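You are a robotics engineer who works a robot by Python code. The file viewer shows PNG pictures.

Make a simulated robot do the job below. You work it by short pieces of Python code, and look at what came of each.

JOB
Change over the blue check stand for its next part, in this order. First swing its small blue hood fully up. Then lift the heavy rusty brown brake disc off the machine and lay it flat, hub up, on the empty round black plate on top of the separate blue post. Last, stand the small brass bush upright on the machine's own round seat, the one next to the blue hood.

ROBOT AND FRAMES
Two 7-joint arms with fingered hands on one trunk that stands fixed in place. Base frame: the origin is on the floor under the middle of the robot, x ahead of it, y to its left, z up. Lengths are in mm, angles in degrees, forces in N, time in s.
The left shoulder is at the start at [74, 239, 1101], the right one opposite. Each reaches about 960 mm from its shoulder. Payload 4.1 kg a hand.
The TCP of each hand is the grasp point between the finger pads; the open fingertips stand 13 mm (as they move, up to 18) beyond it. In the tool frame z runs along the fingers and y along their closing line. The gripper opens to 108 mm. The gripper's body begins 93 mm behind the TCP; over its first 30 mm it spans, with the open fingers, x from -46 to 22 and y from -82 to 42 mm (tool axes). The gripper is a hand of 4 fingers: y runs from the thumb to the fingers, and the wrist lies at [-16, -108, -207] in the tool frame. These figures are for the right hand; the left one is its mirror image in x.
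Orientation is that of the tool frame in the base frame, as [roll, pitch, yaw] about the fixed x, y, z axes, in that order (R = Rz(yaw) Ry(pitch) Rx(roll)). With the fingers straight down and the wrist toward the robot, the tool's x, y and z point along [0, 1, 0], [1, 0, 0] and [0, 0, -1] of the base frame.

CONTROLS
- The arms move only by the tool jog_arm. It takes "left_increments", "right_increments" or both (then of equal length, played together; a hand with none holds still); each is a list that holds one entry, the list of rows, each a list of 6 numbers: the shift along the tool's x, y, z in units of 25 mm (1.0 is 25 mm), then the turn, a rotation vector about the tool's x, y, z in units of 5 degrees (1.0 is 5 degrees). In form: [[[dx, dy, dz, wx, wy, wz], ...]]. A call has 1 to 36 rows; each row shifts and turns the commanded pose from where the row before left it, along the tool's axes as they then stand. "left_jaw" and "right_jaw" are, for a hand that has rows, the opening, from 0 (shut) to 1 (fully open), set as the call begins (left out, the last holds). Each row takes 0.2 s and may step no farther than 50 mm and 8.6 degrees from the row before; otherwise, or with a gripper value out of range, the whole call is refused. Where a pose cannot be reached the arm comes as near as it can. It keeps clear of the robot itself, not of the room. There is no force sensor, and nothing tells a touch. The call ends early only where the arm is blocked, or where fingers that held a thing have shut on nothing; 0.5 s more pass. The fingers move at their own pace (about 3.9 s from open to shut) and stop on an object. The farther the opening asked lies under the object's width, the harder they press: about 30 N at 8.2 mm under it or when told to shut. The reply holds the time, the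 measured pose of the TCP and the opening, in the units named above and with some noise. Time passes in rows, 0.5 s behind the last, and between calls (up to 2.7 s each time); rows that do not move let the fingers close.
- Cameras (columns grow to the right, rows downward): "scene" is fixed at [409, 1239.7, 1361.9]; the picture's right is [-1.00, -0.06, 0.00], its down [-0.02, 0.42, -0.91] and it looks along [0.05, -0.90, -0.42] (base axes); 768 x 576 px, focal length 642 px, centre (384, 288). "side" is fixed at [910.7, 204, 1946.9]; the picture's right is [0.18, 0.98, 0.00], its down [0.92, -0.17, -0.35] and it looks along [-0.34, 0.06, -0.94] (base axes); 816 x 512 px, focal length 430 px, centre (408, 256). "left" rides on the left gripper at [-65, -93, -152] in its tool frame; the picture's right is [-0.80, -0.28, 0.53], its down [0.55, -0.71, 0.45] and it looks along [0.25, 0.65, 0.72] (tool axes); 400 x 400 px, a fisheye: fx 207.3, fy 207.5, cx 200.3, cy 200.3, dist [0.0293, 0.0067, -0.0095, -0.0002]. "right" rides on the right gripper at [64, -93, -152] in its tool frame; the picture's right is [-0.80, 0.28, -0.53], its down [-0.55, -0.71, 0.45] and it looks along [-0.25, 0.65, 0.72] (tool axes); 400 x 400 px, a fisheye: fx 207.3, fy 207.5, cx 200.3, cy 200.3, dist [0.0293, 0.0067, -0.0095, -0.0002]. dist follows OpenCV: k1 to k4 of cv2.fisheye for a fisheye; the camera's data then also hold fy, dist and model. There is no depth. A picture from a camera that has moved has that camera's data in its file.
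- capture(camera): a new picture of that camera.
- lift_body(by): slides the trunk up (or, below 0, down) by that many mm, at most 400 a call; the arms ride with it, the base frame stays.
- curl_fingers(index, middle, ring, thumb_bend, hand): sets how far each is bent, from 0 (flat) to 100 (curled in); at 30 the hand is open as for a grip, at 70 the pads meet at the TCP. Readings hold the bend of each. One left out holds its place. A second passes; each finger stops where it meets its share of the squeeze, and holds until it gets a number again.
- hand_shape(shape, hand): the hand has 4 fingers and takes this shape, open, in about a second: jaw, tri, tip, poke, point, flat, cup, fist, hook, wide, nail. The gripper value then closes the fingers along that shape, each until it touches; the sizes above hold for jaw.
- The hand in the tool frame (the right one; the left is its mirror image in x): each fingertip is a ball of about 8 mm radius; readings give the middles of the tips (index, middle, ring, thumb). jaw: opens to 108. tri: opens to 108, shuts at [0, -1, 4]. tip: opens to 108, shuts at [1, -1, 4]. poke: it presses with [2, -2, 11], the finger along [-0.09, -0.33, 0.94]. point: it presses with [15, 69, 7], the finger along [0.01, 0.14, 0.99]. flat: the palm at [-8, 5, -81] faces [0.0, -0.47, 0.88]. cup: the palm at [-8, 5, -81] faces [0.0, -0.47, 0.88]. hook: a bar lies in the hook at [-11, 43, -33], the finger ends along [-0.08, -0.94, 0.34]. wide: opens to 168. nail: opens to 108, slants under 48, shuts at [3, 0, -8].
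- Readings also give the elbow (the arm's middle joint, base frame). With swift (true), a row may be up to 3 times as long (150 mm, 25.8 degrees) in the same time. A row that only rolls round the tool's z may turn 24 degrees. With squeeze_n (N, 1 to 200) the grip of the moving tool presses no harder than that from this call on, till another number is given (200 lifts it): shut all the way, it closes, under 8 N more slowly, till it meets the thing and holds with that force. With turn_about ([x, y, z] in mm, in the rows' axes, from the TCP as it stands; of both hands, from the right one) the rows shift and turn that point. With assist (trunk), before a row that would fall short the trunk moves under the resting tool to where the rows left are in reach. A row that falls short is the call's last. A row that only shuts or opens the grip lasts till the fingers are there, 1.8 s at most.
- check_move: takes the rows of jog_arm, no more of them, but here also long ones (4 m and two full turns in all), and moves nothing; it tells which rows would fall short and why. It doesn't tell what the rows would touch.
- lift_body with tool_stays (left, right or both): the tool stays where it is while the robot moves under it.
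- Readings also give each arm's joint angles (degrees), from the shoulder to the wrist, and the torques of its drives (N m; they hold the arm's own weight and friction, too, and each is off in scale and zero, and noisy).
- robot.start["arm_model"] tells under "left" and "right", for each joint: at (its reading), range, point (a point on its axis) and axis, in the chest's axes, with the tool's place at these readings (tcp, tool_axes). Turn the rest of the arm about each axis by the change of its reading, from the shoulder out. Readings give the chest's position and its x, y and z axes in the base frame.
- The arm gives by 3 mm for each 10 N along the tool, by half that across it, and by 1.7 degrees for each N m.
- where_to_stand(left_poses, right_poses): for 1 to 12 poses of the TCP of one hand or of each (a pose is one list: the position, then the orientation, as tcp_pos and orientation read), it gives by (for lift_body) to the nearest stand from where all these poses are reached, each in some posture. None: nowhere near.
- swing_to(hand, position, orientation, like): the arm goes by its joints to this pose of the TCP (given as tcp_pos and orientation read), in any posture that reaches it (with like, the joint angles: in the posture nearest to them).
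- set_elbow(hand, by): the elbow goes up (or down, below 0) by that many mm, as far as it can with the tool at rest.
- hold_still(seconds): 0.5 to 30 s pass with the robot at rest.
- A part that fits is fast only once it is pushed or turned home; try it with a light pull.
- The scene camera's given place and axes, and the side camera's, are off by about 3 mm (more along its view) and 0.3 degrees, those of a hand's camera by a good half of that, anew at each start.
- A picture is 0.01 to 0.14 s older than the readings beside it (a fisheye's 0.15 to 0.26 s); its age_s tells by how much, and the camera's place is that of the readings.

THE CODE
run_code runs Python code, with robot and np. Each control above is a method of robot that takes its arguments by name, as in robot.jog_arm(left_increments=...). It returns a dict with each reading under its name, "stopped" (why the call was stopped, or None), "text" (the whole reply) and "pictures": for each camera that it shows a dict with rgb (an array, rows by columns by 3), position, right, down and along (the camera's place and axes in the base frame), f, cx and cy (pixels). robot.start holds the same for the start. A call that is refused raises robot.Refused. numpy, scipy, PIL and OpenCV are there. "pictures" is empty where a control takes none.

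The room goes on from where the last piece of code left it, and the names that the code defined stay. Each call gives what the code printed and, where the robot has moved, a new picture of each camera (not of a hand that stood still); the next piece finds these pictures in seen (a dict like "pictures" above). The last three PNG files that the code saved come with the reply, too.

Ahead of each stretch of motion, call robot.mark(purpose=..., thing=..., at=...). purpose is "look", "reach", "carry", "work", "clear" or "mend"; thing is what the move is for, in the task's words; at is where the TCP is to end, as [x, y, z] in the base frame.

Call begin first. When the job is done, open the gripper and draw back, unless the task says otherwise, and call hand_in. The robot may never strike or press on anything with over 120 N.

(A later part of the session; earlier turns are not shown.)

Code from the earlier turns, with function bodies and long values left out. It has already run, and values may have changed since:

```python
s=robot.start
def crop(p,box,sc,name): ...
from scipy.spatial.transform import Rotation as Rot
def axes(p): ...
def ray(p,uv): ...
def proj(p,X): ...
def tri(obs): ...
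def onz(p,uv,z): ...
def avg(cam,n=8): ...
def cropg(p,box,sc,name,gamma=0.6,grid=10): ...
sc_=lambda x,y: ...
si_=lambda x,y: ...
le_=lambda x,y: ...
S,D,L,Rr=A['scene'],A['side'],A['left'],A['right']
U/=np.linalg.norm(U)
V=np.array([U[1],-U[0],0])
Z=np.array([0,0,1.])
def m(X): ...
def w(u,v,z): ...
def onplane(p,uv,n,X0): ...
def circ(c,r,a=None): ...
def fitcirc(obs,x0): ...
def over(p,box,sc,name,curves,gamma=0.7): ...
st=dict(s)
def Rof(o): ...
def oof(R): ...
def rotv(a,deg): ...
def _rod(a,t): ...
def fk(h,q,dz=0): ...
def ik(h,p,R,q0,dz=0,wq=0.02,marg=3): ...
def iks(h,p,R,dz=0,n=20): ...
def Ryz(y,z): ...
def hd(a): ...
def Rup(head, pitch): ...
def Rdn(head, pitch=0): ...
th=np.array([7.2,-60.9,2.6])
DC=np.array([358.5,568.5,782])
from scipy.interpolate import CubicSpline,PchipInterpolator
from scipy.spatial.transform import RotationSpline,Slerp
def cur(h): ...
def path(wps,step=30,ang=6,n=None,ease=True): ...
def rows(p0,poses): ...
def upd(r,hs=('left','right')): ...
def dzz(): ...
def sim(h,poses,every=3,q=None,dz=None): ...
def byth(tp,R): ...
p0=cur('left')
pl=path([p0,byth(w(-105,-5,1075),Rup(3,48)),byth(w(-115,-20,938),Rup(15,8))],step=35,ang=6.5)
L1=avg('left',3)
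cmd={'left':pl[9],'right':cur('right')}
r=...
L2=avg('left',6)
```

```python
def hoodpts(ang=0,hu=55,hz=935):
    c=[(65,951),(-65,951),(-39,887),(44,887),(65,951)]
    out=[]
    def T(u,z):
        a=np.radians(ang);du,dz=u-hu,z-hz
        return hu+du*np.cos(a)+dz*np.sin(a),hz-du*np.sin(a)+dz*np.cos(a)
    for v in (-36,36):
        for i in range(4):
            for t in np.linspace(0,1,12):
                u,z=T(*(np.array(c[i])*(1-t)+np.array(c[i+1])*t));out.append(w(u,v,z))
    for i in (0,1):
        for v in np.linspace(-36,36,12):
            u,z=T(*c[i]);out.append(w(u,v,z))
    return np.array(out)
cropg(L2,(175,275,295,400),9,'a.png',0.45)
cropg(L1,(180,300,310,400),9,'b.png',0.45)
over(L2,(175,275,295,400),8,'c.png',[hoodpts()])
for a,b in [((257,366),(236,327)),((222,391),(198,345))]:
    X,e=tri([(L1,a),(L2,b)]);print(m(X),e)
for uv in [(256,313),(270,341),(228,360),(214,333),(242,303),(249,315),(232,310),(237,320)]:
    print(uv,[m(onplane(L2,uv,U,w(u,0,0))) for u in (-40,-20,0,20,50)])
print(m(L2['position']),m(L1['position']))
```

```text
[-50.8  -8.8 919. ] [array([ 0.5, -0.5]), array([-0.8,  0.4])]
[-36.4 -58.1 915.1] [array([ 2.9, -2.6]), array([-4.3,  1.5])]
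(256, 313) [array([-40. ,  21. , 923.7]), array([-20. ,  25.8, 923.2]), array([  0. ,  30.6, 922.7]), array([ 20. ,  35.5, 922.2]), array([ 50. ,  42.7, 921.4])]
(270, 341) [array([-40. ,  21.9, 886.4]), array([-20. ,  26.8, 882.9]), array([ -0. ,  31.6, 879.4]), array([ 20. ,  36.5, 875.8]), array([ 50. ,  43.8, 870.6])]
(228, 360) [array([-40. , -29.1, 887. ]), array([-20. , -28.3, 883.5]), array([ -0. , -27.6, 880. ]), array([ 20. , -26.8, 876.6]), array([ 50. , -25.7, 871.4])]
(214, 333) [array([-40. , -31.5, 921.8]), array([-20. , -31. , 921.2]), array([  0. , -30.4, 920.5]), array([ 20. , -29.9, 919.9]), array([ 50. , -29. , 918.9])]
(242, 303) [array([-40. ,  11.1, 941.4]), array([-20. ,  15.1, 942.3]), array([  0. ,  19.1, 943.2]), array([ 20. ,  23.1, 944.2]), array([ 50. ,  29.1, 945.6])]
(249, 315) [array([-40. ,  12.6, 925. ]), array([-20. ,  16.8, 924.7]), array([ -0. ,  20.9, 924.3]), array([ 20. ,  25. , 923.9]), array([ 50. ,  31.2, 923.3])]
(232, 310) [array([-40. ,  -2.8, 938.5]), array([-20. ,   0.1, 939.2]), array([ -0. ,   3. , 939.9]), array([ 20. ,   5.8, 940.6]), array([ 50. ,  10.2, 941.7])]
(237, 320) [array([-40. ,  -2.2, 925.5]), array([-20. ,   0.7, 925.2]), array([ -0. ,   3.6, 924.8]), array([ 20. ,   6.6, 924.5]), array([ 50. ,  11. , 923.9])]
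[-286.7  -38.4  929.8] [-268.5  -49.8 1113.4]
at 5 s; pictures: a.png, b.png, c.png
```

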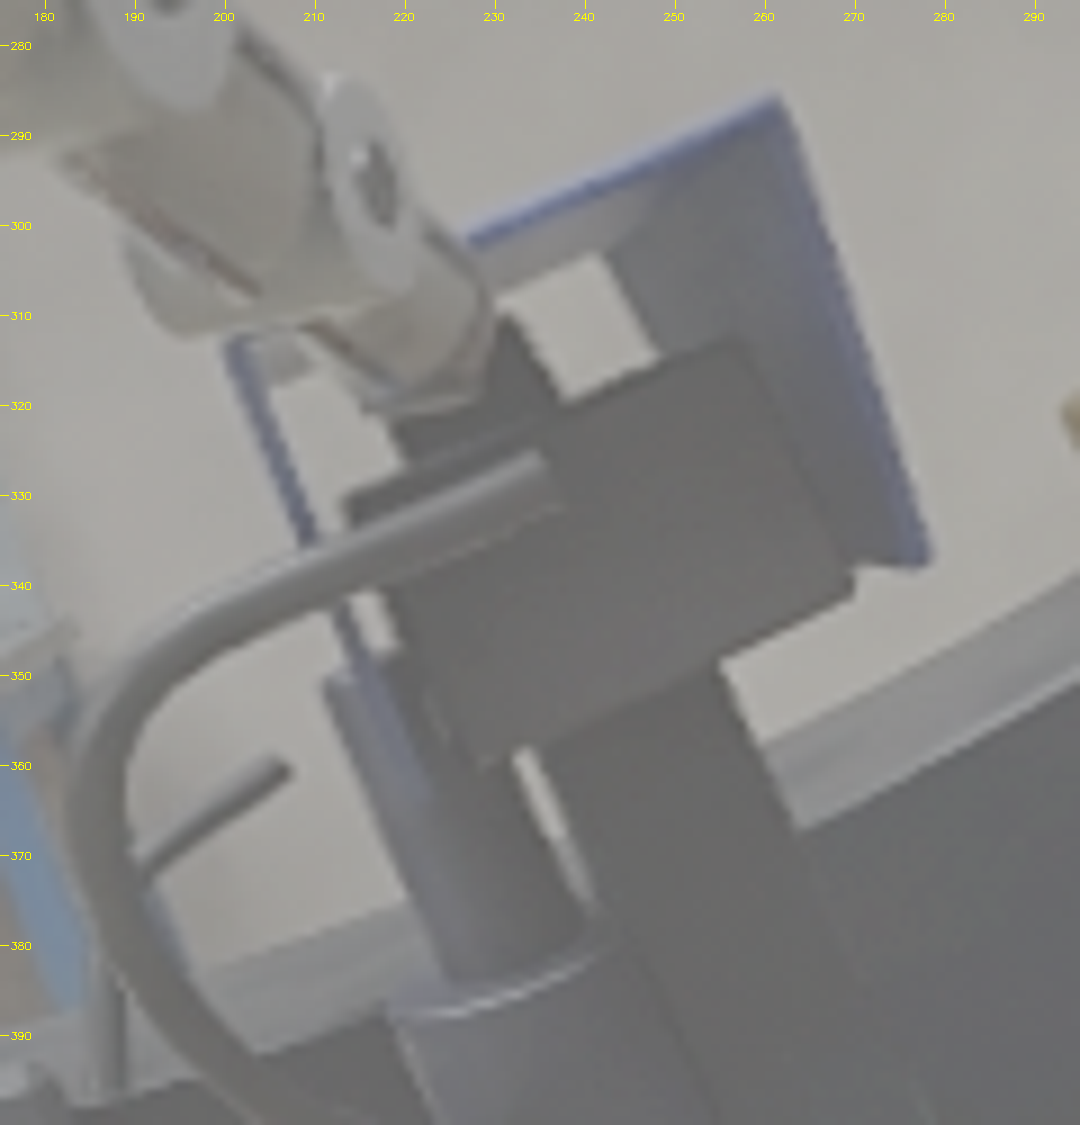

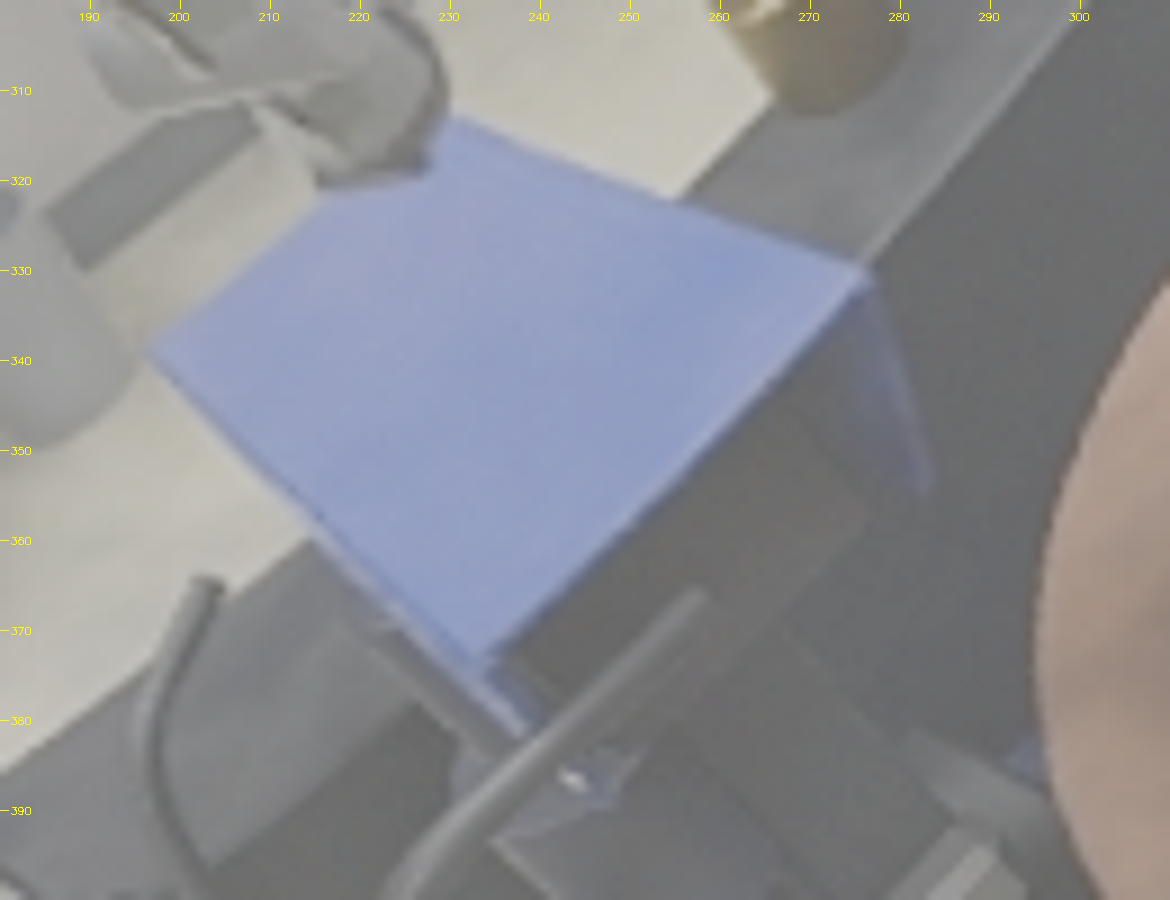

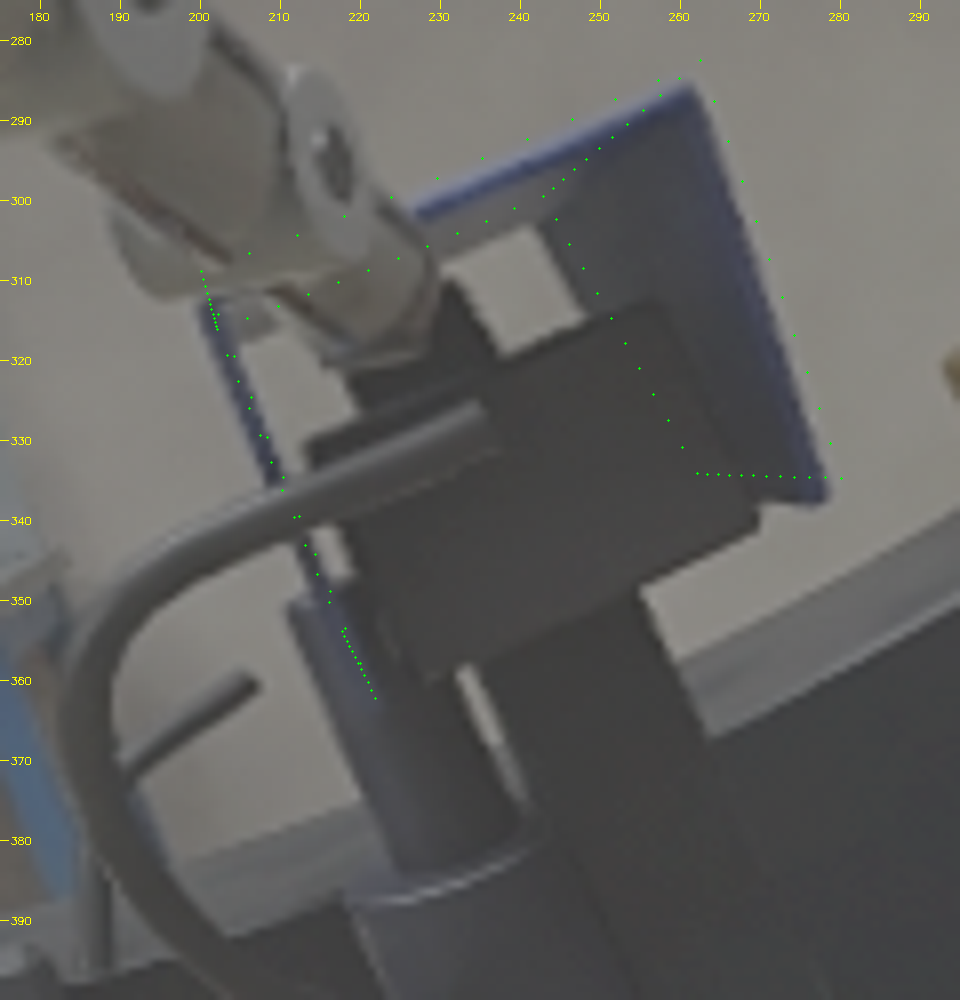

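```python
def stretch(p,box,sc,name,lo,hi):
    a=np.clip((p['rgb'].astype(float)-lo)/(hi-lo),0,1)*255
    cropg(a.astype(np.uint8),box,sc,name,1.0)
stretch(L1,(215,320,305,400),10,'a.png',20,70)
stretch(avg('scene',8),(415,460,525,576),9,'b.png',15,60)
print(fk('left',st['left_joint angles'],dzz())[0],st['left_tcp_pos'])
def tip(h='left',i=3):
    p,R=cur(h);return p+R@st[h+'_fingertips'][i]
print('thumb',m(tip()),proj(L2,tip()),proj(seen['scene'],tip()),proj(seen['side'],tip()))
p0=cur('left')
def arc(a,hu=50,hz=935,u0=-52,z0=934):
    a=np.radians(a);du,dz=u0-hu,z0-hz
    return w(hu+du*np.cos(a)+dz*np.sin(a),6,hz-du*np.sin(a)+dz*np.cos(a))
pl=path([p0,byth(w(-82,2,926),Rup(25,3)),byth(w(-52,8,926),Rup(28,2))]+[byth(arc(a),Rup(28,2+a*.35)) for a in (15,30,45,60,75,90,105)],step=15,ang=5)
sim('left',pl,2)
```

```text
[ 235.5  671.1 1002.4] [235.3, 672.6, 1001.3]
thumb [-117.7  -22.1  940.7] [[220.  308.4]] [[586.2 428.1]] [[531.2 126.9]]
0 [240.1 672.8 998.6] [ 11.1  13.3 109.3 128.5 100.1 -78.8 -43.3] 0.0 elb [139.  355.4 740.6] wr [ 25.1 626.8 918.4]
2 [263.2 677.  988.4] [ 16.8   9.3 108.9 130.   95.8 -75.1 -50.2] 0.0 elb [178.5 326.5 741.6] wr [ 59.  609.6 896. ]
4 [289.9 689.9 987. ] [ 21.8   7.8 107.4 129.3  91.8 -71.7 -56.3] 0.0 elb [212.2 314.3 750. ] wr [ 95.4 608.1 885.6]
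6 [301.1 699.9 997.5] [ 22.8   9.5 104.9 129.9  86.2 -71.  -54.1] 0.0 elb [220.8 324.7 755.7] wr [105.2 613.2 902.9]
8 [ 306.8  705.6 1028.8] [ 22.9  14.2 100.3 133.2  75.7 -73.1 -44.2] 0.0 elb [223.7 354.6 765.7] wr [103.9 616.2 953.9]
10 [ 320.3  716.5 1051.6] [ 23.6  19.1  95.1 133.7  66.  -76.  -37.2] 0.0 elb [230.  384.9 780.5] wr [112.3 624.2 997. ]
12 [ 336.9  731.  1069.6] [ 24.5  24.1  89.9 132.   57.8 -79.1 -32. ] 0.0 elb [235.7 414.6 798.6] wr [ 125.3  636.9 1035.4]
14 [ 355.9  748.1 1082.2] [ 25.3  28.8  84.9 128.5  51.1 -81.5 -28.6] 0.0 elb [240.6 440.5 817.7] wr [ 142.5  652.9 1068. ]
16 [ 376.5  766.7 1088.4] [ 26.2  32.9  80.4 123.8  45.8 -83.  -26.5] 0.0 elb [244.2 461.7 836.1] wr [ 162.7  671.4 1094.1]
18 [ 397.5  786.  1089.2] [ 27.   36.5  76.4 118.3  41.6 -83.7 -25.2] 0.0 elb [246.8 479.1 853.4] wr [ 184.9  691.3 1114.4]
20 [ 415.4  802.5 1084.5] [ 27.6  39.1  73.3 113.2  38.7 -83.9 -24.6] 0.0 elb [248.3 491.2 866.6] wr [ 205.   708.9 1126.4]
21 [ 419.   805.8 1082.9] [ 27.7  39.6  72.7 112.1  38.2 -83.8 -24.5] 0.0 elb [248.5 493.3 869. ] wr [ 209.1  712.5 1128.1]
at 5 s; pictures: a.png, b.png
```

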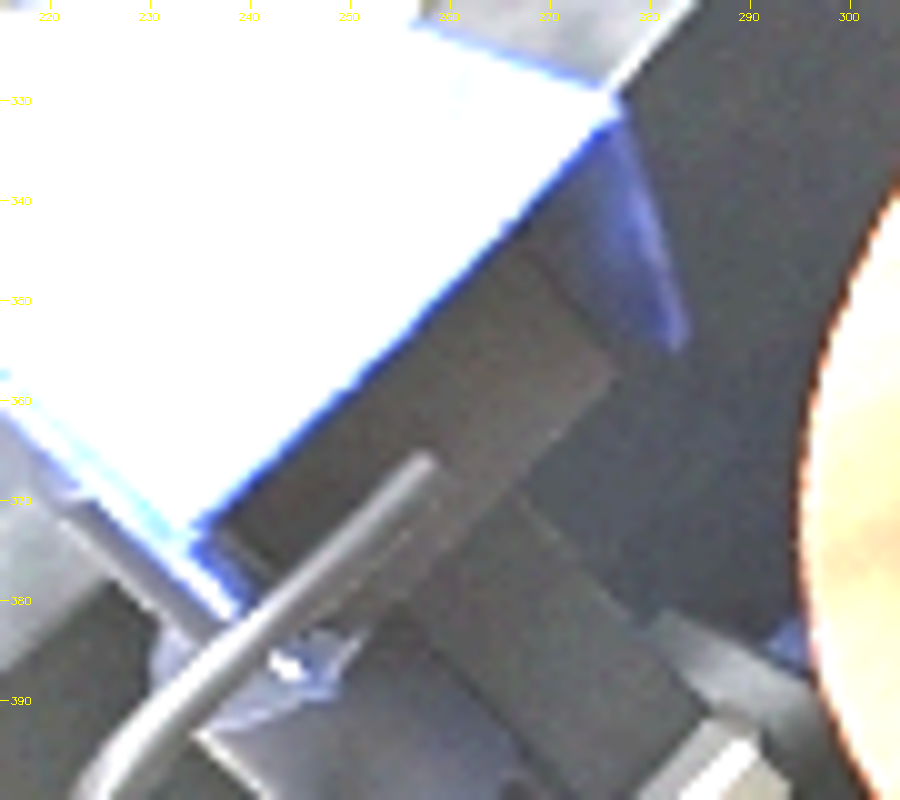

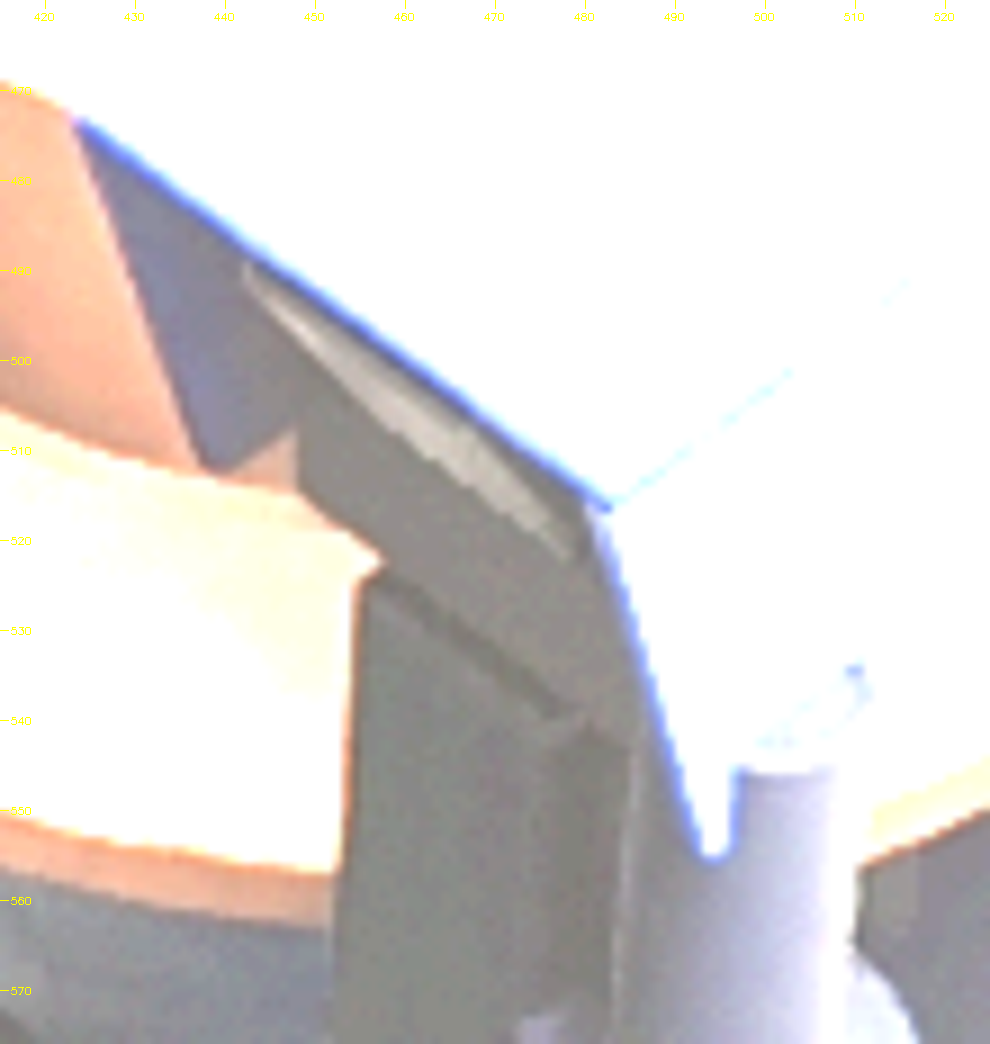

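```python
for a,b in [((276.5,357),(270,341)),((267,344),(256,313))]:
    X,e=tri([(L1,a),(L2,b)]);print(m(X),e)
X,e=tri([(L1,(276.5,329.5)),(L2,(261.5,285.5))]);print('D corner',m(X),e)
X,e=tri([(L1,(233.5,373)),(L2,(200,312.5))]);print('C corner',m(X),e)
def dcyl(X,c,r,z0,z1):
    dr=np.linalg.norm(X[:,:2]-c[:2],axis=1)-r;dz=np.maximum(z0-X[:,2],X[:,2]-z1)
    return np.hypot(np.maximum(dr,0),np.maximum(dz,0)).min()
def clear(q,h='left',dz=0):
    pts=fk(h,q,dz)[2];t=np.linspace(0,1,12)[:,None]
    X=np.r_[pts[1]*(1-t)+pts[3]*t,pts[3]*(1-t)+pts[5]*t]
    return min(dcyl(X,DC,146,700,787),dcyl(X,DC,87,700,847))
for h0,h1,r0,r1,k in [(15,15,0,0,.35),(15,15,0,0,.6),(15,35,0,0,.6),(15,15,15,25,.5),(15,15,-15,-25,.5),(15,30,-15,-25,.5),(15,30,15,25,.5),(8,8,0,0,.5)]:
    pl=path([p0,byth(w(-82,-2,930),Rup(h0,3)@rotv(Z,r0*.6)),byth(w(-52,8,930),Rup(h0,0)@rotv(Z,r0))]+[byth(arc(a),Rup(h0+(h1-h0)*a/105,a*k)@rotv(Z,r0+(r1-r0)*a/105)) for a in (15,30,45,60,75,90,105)],step=15,ang=5)
    q=np.array(st['left_joint angles']);cs=[]
    for p,R in pl:
        q,e=ik('left',p,R,q);cs.append(clear(q))
    print(h0,h1,r0,r1,k,round(min(cs)),np.argmin(cs),q,fk('left',q)[2][3])
```

```text
[-29.9  24.2 884.6] [array([ 0.1, -0.1]), array([-0.1,  0.1])]
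[-38.9  21.6 923.7] [array([-0.2,  0.2]), array([ 0.3, -0.2])]
D corner [-63.6  34.4 948.7] [array([-0.3,  0.3]), array([ 0.4, -0.2])]
C corner [-63.5 -37.6 947.7] [array([ 0.1, -0.1]), array([-0.1,  0. ])]
15 15 0 0 0.35 62 14 [ 17.5  44.5  74.3 107.   59.5 -80.9 -24.7] [184.  524.1 865.9]
15 15 0 0 0.6 75 12 [ 14.8  57.5  60.2  97.1  54.  -92.6 -13.6] [161.8 573.4 930.9]
15 35 0 0 0.6 52 13 [ 23.5  51.3  57.1 101.9  27.5 -94.2  -6.7] [216.1 545.  913.4]
15 15 15 25 0.5 87 12 [ 11.6  55.8  66.9  98.4  72.2 -92.4 -37.6] [143.7 570.2 917.1]
15 15 -15 -25 0.5 52 13 [ 21.2  49.1  64.7 103.2  35.1 -88.5   1.5] [203.4 539.8 897.1]
15 30 -15 -25 0.5 42 13 [ 29.3  43.8  62.7 106.2  13.3 -88.1   3.2] [255.6 509.5 892.8]
15 30 15 25 0.5 70 13 [ 16.3  51.   64.  105.6  53.4 -90.8 -30. ] [174.9 550.  897. ]
8 8 0 0 0.5 87 5 [ 11.3  55.1  66.5  98.4  65.2 -86.8 -20. ] [143.3 567.9 912.9]
at 5 s; pictures: none, as the robot has not moved
```

```python
R0=Rup(12,0)@rotv(Z,12)
pA=path([p0,byth(w(-85,-6,930),Rup(13,3)@rotv(Z,7)),byth(w(-52,10,929),R0)],step=15,ang=5)
pB=path([pA[-1],byth(w(-51,10,940),R0),byth(w(-50,9,952),rotv(-V,2)@R0)],step=6,ang=5,ease=False)
pC=path([pB[-1]]+[byth(arc(a),rotv(-V,(a-8)*.55)@R0) for a in (30,45,60,75,90,105)],step=15,ang=5)
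q=np.array(st['left_joint angles']);cs=[]
for p,R in pA+pB+pC:
    q,e=ik('left',p,R,q);cs.append(round(clear(q)))
print(cs,q)
if min(cs[:len(pA+pB)])>85:
    robot.mark(purpose='reach',thing='small blue hood',at=[float(x) for x in pA[-1][0]])
    r=robot.jog_arm(left_increments=[rows(p0,pA)]);upd(r,['left']);print(m(tip()))
    L3=avg('left',2)
    if not r['stopped']:
        robot.mark(purpose='work',thing='small blue hood',at=[float(x) for x in pB[-1][0]])
        r=robot.jog_arm(left_increments=[rows(pA[-1],pB)]);upd(r,['left']);print(m(tip()))
    S4,D4,L4=avg('scene',4),avg('side',4),avg('left',4)
    over(S4,(400,380,620,576),5,'a.png',[hoodpts()])
    over(L4,(150,220,350,400),5,'b.png',[hoodpts()])
    over(L3,(150,220,350,400),5,'c.png',[hoodpts()])
```

```text
[141, 132, 121, 110, 99, 91, 87, 86, 86, 87, 88, 88, 88, 87, 85, 82, 78, 74, 72, 72, 75, 81, 88, 97, 107, 112, 113] [ 16.4  50.8  72.8  97.5  61.2 -85.2  -8.8]
t 6.7 stopped None chest [3.6, 2.4, 1100.2]
left [300.2, 682.3, 986.4] [89.8, -12.1, 102.1] 107.5 
  q [16.0, 15.9, 105.9, 116.8, 108.0, -84.5, -63.5] elbow [173.6, 369.0, 754.6] 
  tq [5.53, 13.03, -3.73, 6.61, 0.89, 1.16, -0.02] 
  tips [[-9.4, 60.4, 4.3], [10.2, 61.9, 3.2], [28.8, 61.4, 0.1], [7.2, -60.9, 2.6]] [30.0, 30.0, 30.0, 30.0]
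[-50.4  11.3 928.4]
t 7.8 stopped None chest [3.8, 2.5, 1100.2]
left [302.0, 684.8, 1009.3] [91.8, -10.7, 101.6] 104.6 
  q [15.5, 17.7, 103.9, 119.6, 104.6, -82.1, -58.0] elbow [169.5, 377.2, 759.2] 
  tq [5.81, 14.73, -3.93, 6.22, 1.23, 1.56, -0.21] 
  tips [[-9.4, 60.4, 4.3], [10.2, 61.9, 3.2], [28.8, 61.4, 0.1], [7.3, -63.2, 0.8]] [30.0, 30.0, 30.0, 32.0]
[-51.    9.5 948.6]
at 8 s; pictures: scene, left, side, a.png, b.png, c.png
```

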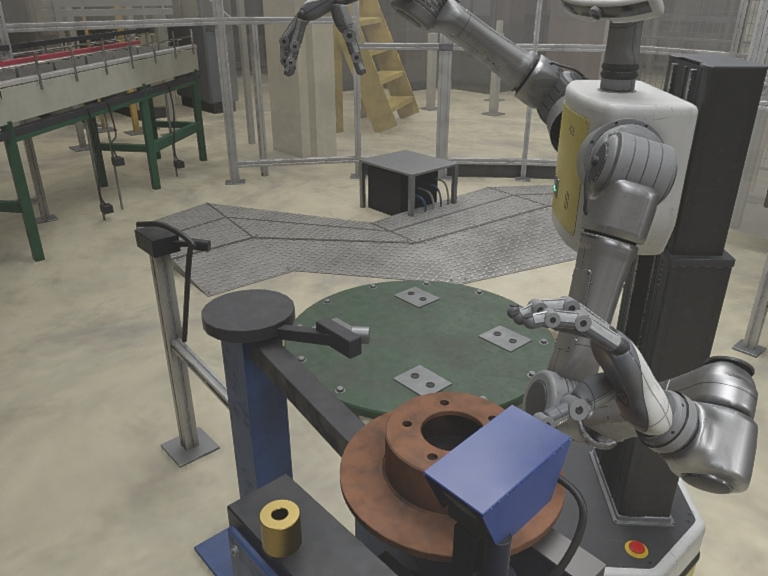

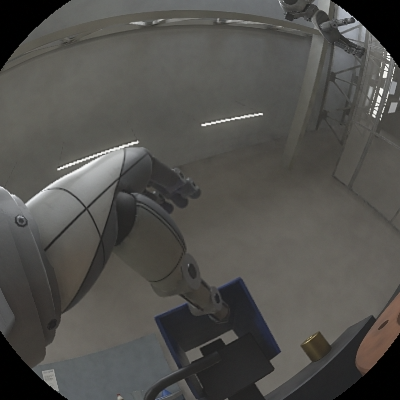

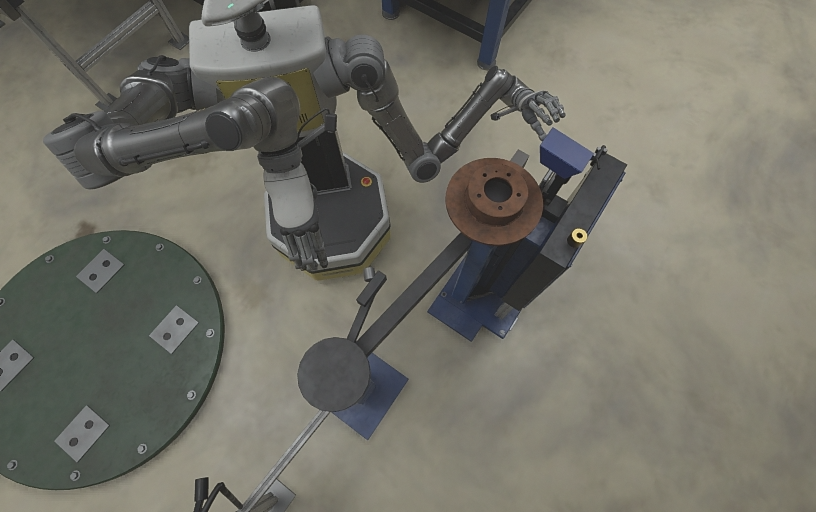

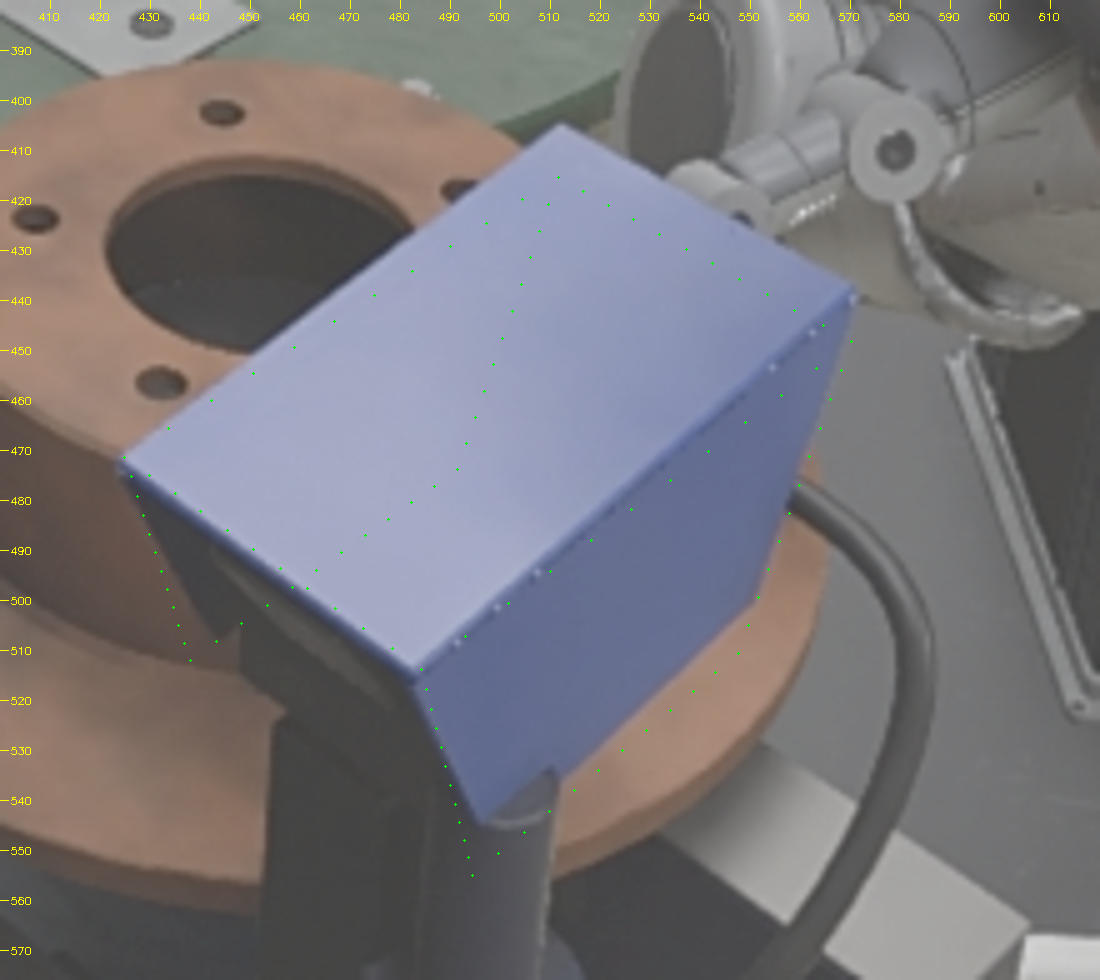

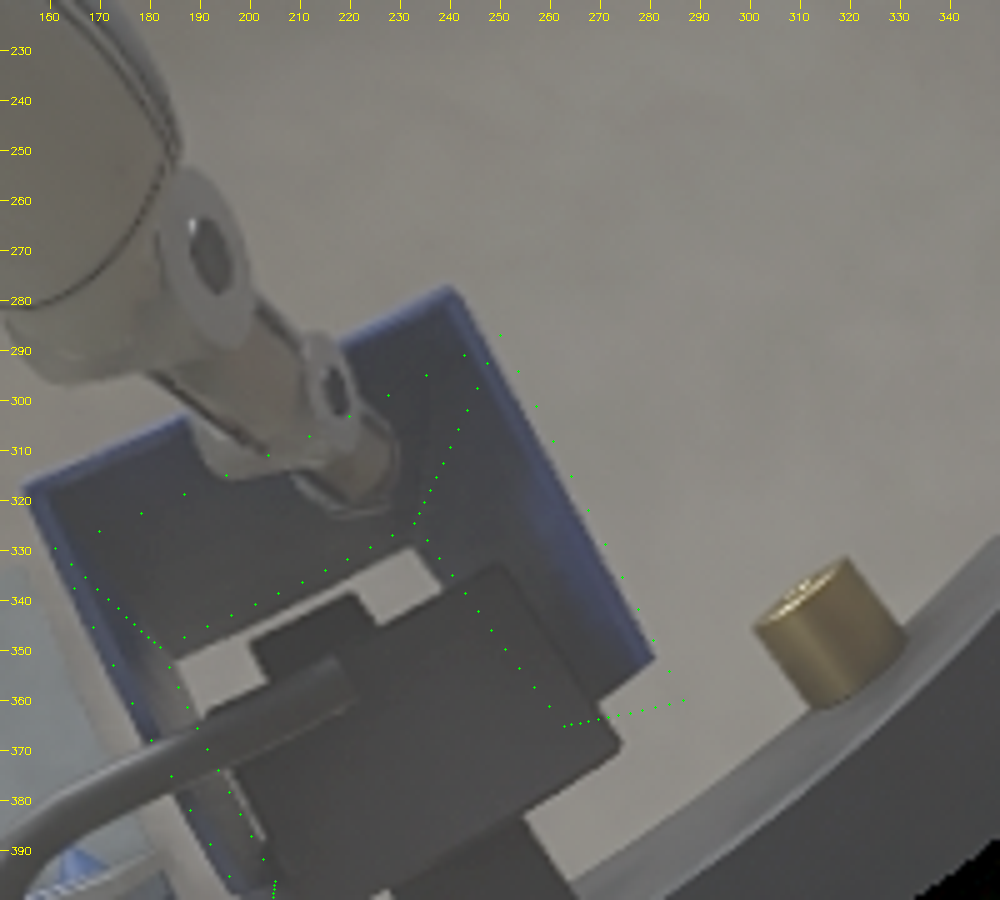

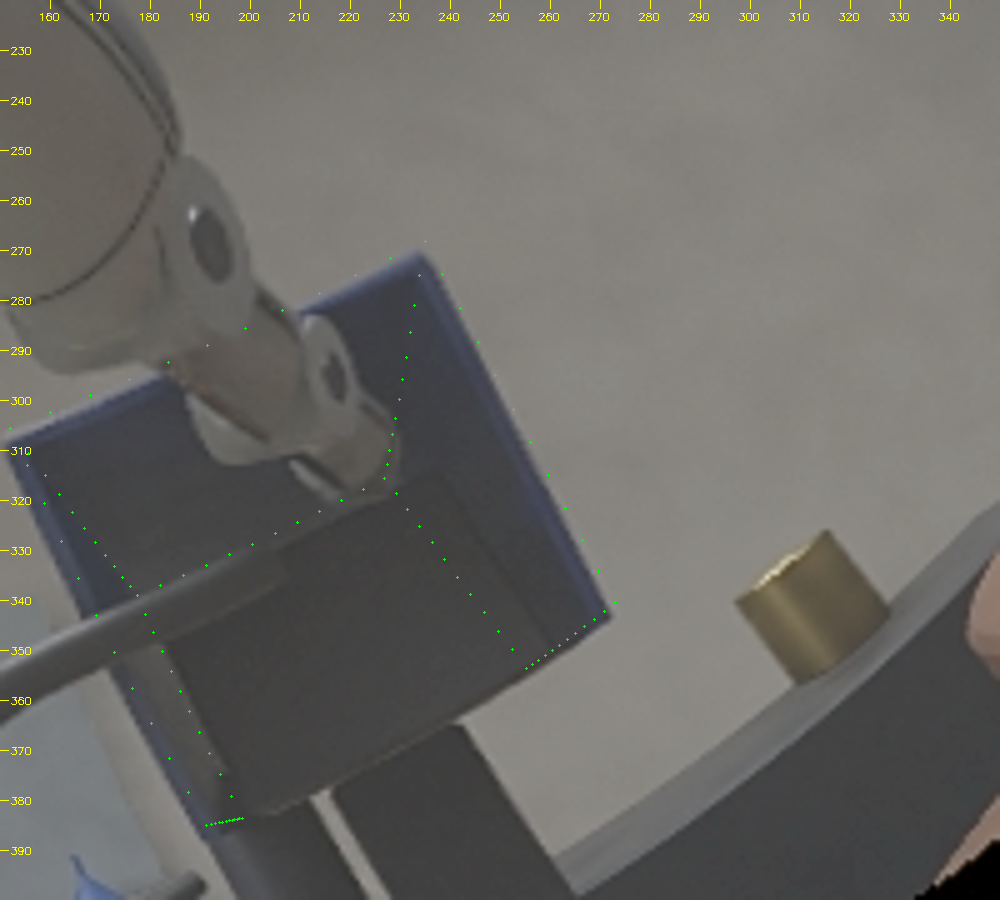

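```python
def arc(a,du=-111,dz=-9,hu=64,hz=947):
    a=np.radians(a)
    return w(hu+du*np.cos(a)+dz*np.sin(a),8,hz-du*np.sin(a)+dz*np.cos(a))
def hp(a,**k): return byth(arc(a,**k),rotv(Z,-min(a-7,40)*.1)@rotv(-V,2+(a-7)*.6)@R0@rotv(Z,min(a-7,40)*.25))
p0=cur('left')
pC=path([p0]+[hp(a) for a in (20,35,50,65)],step=11,ang=5)
q=np.array(st['left_joint angles']);cs=[]
for p,R in pC+[hp(a) for a in range(70,111,5)]:
    q,e=ik('left',p,R,q);cs.append(round(clear(q)))
print(cs,q)
def hoodview(a):
    global S4,D4,L4
    S4,D4,L4=avg('scene',3),avg('side',3),avg('left',3)
    cv=[hoodpts(a,64,949)]
    over(S4,(340,300,600,576),4,'a.png',cv)
    over(L4,(130,220,350,400),4,'b.png',cv)
    over(D4,(520,90,660,220),6,'c.png',cv)
if min(cs)>80:
    robot.mark(purpose='work',thing='small blue hood',at=[float(x) for x in pC[-1][0]])
    r=robot.jog_arm(left_increments=[rows(p0,pC)]);upd(r,['left']);print(m(tip()),m(arc(65)))
    hoodview(65)
```

```text
[90, 90, 92, 92, 92, 92, 92, 92, 92, 92, 94, 97, 100, 101, 107, 115, 123, 132, 141, 150, 155, 161, 167] [ 13.8  62.4  66.3  83.   73.7 -86.8 -12.8]
t 11.0 stopped None chest [1.5, 0.9, 1099.9]
left [364.4, 739.2, 1098.0] [120.2, 0.7, 92.0] 101.6 
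  q [9.7, 43.2, 83.9, 112.4, 82.1, -84.5, -23.6] elbow [133.7, 523.2, 848.0] 
  tq [8.04, 22.66, -1.05, 5.07, -0.34, 3.7, -0.66] 
  tips [[-9.4, 60.4, 4.3], [10.2, 61.9, 3.2], [28.8, 61.4, 0.1], [7.1, -62.0, 1.1]] [30.0, 30.0, 30.0, 37.0]
[   4.4    6.4 1043.8] [   8.9    8.  1043.8]
at 11 s; pictures: scene, left, side, a.png, b.png, c.png
```

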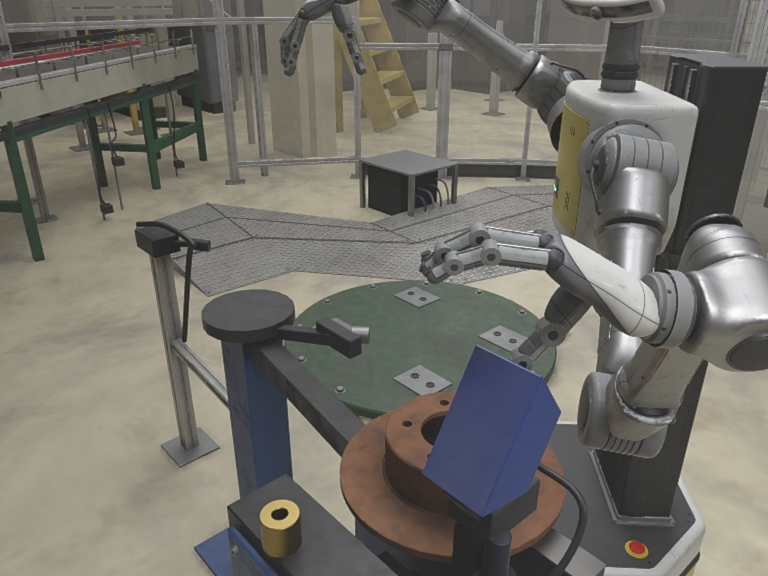

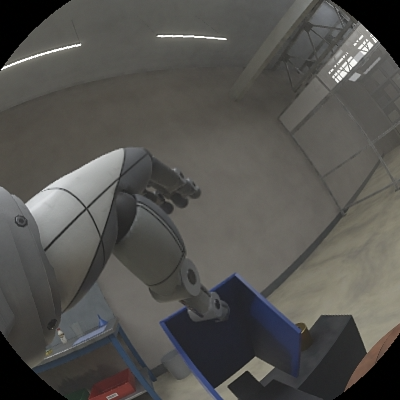

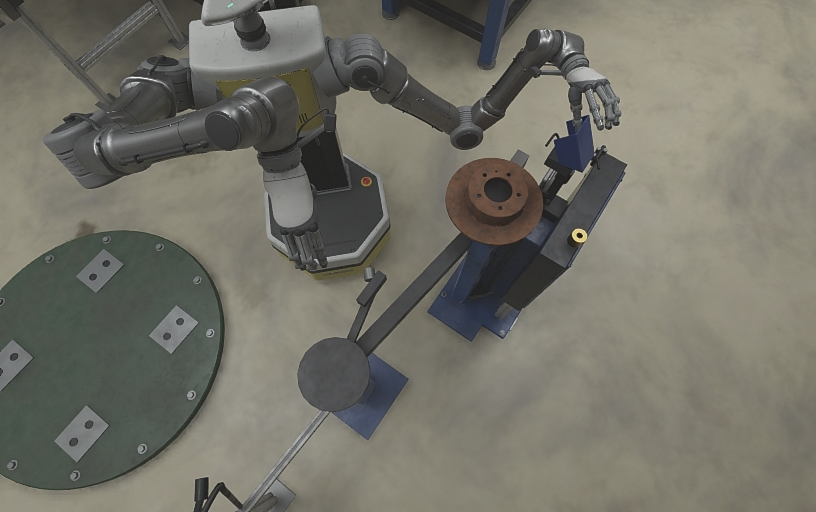

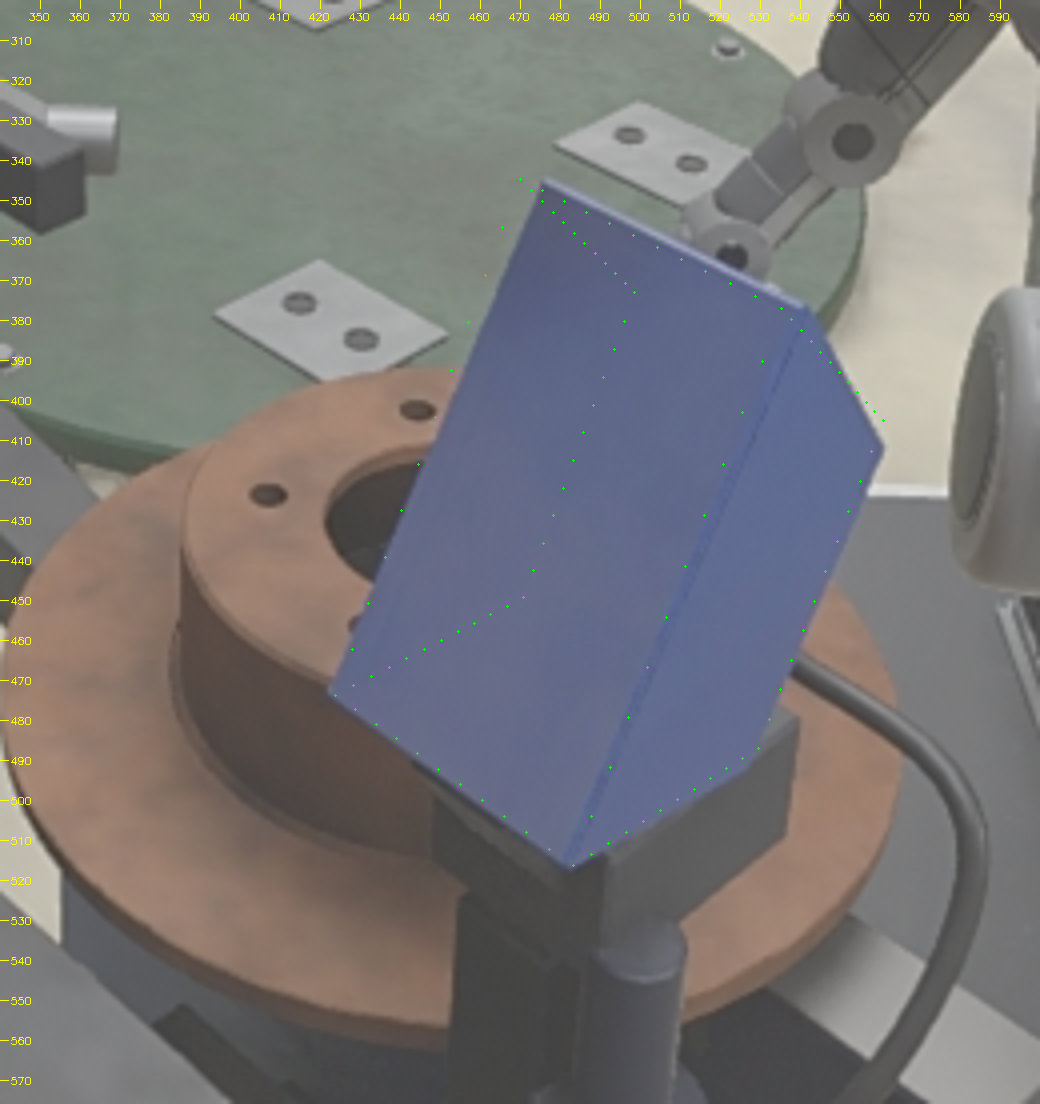

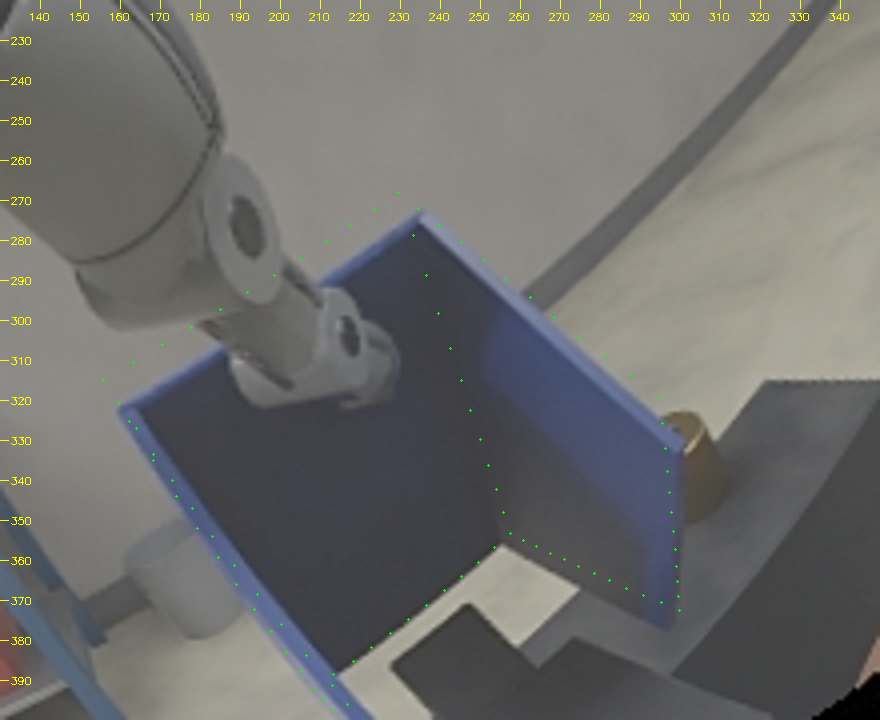

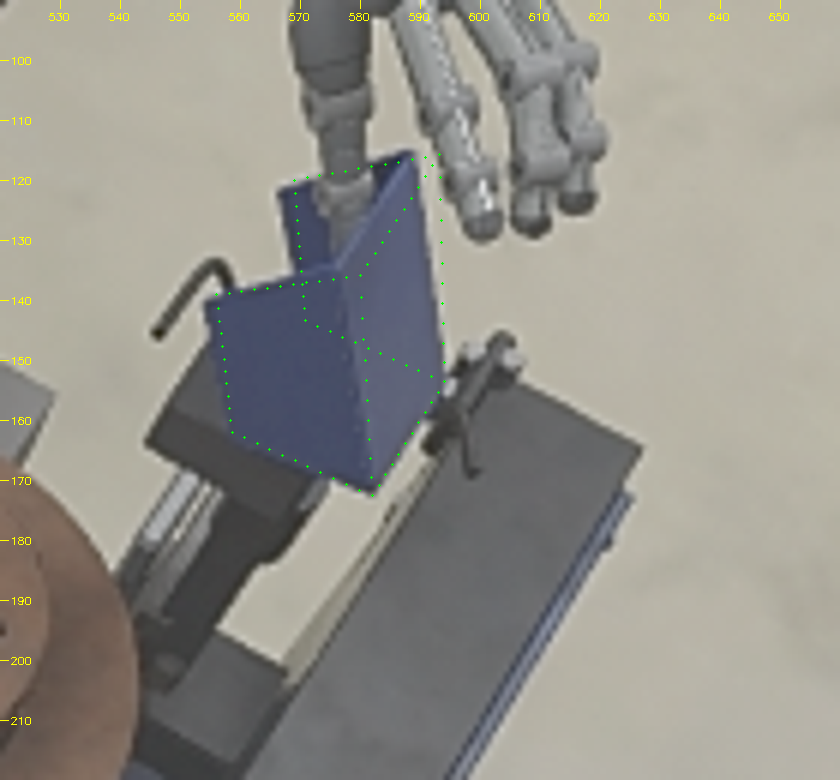

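```python
free=[([9.8,97.6,39.3,115.5,99.7,-98.1,32.7],[8.86,17.45,5.51,-2.16,-1.41,1.13,-0.01]),
([-3.9,40.3,93.7,129.8,88.8,-89.4,-10.5],[0.34,17.5,-0.64,3.2,0.1,1.62,0.02]),
([10.1,14.2,109.5,128.2,101.2,-79.5,-42.0],[1.54,12.18,-3.59,6.5,0.72,1.07,-0.02]),
([16.0,15.9,105.9,116.8,108.0,-84.5,-63.5],[5.53,13.03,-3.73,6.61,0.89,1.16,-0.02])]
def greg(h,q):
    P,R,pts,axs=fk(h,q)
    masses=[(pts[2],2),(pts[3],3),(pts[4],4),(pts[5],5),(pts[6],6),(P+R@[0,-20,-110],7)]
    return np.array([[ (np.cross(axs[i],X-pts[i])[2]/1000*9.81 if i<n else 0) for X,n in masses] for i in range(7)])
Wt=np.array([1,1,2,2,6,6,10.])
from scipy.optimize import nnls
def fitg():
    global gm
    Aa=np.vstack([greg('left',q)*Wt[:,None] for q,t in free]);b=np.hstack([np.array(t)*Wt for q,t in free])
    gm=nnls(Aa,b)[0];print('masses',np.round(gm,2).tolist())
    for q,t in free: print(np.round(t-greg('left',q)@gm,2).tolist())
fitg()
def force(h,X=None,q=None,t=None):
    q=st[h+'_joint angles'] if q is None else q;t=st[h+'_joint torques'] if t is None else t
    P,R,pts,axs=fk(h,q,dzz())
    if X is None:X=P
    J=np.cross(axs,X-pts)/1000;res=t-greg(h,q)@gm
    F=np.linalg.lstsq(J*Wt[:,None],res*Wt,rcond=None)[0]
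    return F,np.round(res,2).tolist()
F,res=force('left',tip());print('F exerted uvz',F@U,F@V,F[2],res)
F,res=force('left',w(-55,9,950),[15.5,17.7,103.9,119.6,104.6,-82.1,-58.0],[5.81,14.73,-3.93,6.22,1.23,1.56,-0.21]);print('earlier',F@U,F@V,F[2],res)
for ob in ([(S4,(475.5,345)),(D4,(576.5,134.5))],[(S4,(541,377)),(D4,(589,115.5))]):
    X,e=tri(ob);x=m(X);print(x,e,np.degrees(np.arctan2(x[2]-949,66-x[0])))
```

```text
masses [4.1, 0.0, 2.68, 0.0, 0.67, 0.81]
[1.4, -0.26, -1.43, -0.02, -0.32, 0.31, -0.09]
[0.46, 0.03, -1.73, -0.17, -0.11, 0.25, -0.11]
[-0.3, -0.09, -1.81, 0.2, -0.36, 0.16, -0.13]
[1.04, -0.21, -1.14, 0.04, -0.38, 0.37, -0.14]
F exerted uvz 13.71146821694768 -1.0502247794171617 5.517702587191219 [3.49, 3.01, -1.11, -0.07, -0.93, 2.44, -0.79]
earlier 6.443059019160928 0.5686637096115756 2.4103580024561655 [1.38, 1.11, -1.46, -0.14, 0.04, 0.71, -0.33]
[   2.8   35.6 1063.9] [array([ 0.9, -0.4]), array([0.1, 0.3])] 61.185449203959514
[   1.8  -35.2 1062.4] [array([-0.2,  0.1]), array([-0. , -0.1])] 60.490428276296406
at 11 s; pictures: none, as the robot has not moved
```

```python
Sprev=S4
pD=[hp(66.5),hp(68)]
robot.mark(purpose='work',thing='small blue hood',at=[float(x) for x in pD[-1][0]])
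r=robot.jog_arm(left_increments=[rows(pC[-1],pD)]);upd(r,['left']);print(m(tip()),m(arc(68)))
F,res=force('left',tip());print('F exerted uvz',F@U,F@V,F[2],res)
hoodview(61)
```

```text
t 12.3 stopped None chest [2.0, 1.0, 1099.9]
left [368.3, 741.3, 1101.8] [122.2, 2.7, 92.8] 102.7 
  q [9.5, 44.3, 82.5, 111.9, 80.1, -84.5, -20.6] elbow [132.5, 525.3, 855.0] 
  tq [7.65, 23.6, -0.37, 3.41, -1.49, 4.4, -1.31] 
  tips [[-9.4, 60.4, 4.3], [10.2, 61.9, 3.2], [28.8, 61.4, 0.1], [7.4, -65.7, -0.2]] [30.0, 30.0, 30.0, 35.0]
[   3.5    5.8 1046. ] [  14.1    8.  1046.5]
F exerted uvz 20.87866229828114 -4.542512419833502 5.168500370315168 [3.0, 3.73, -0.62, -1.71, -2.03, 3.13, -1.43]
at 12 s; pictures: scene, left, side, a.png, b.png, c.png
```

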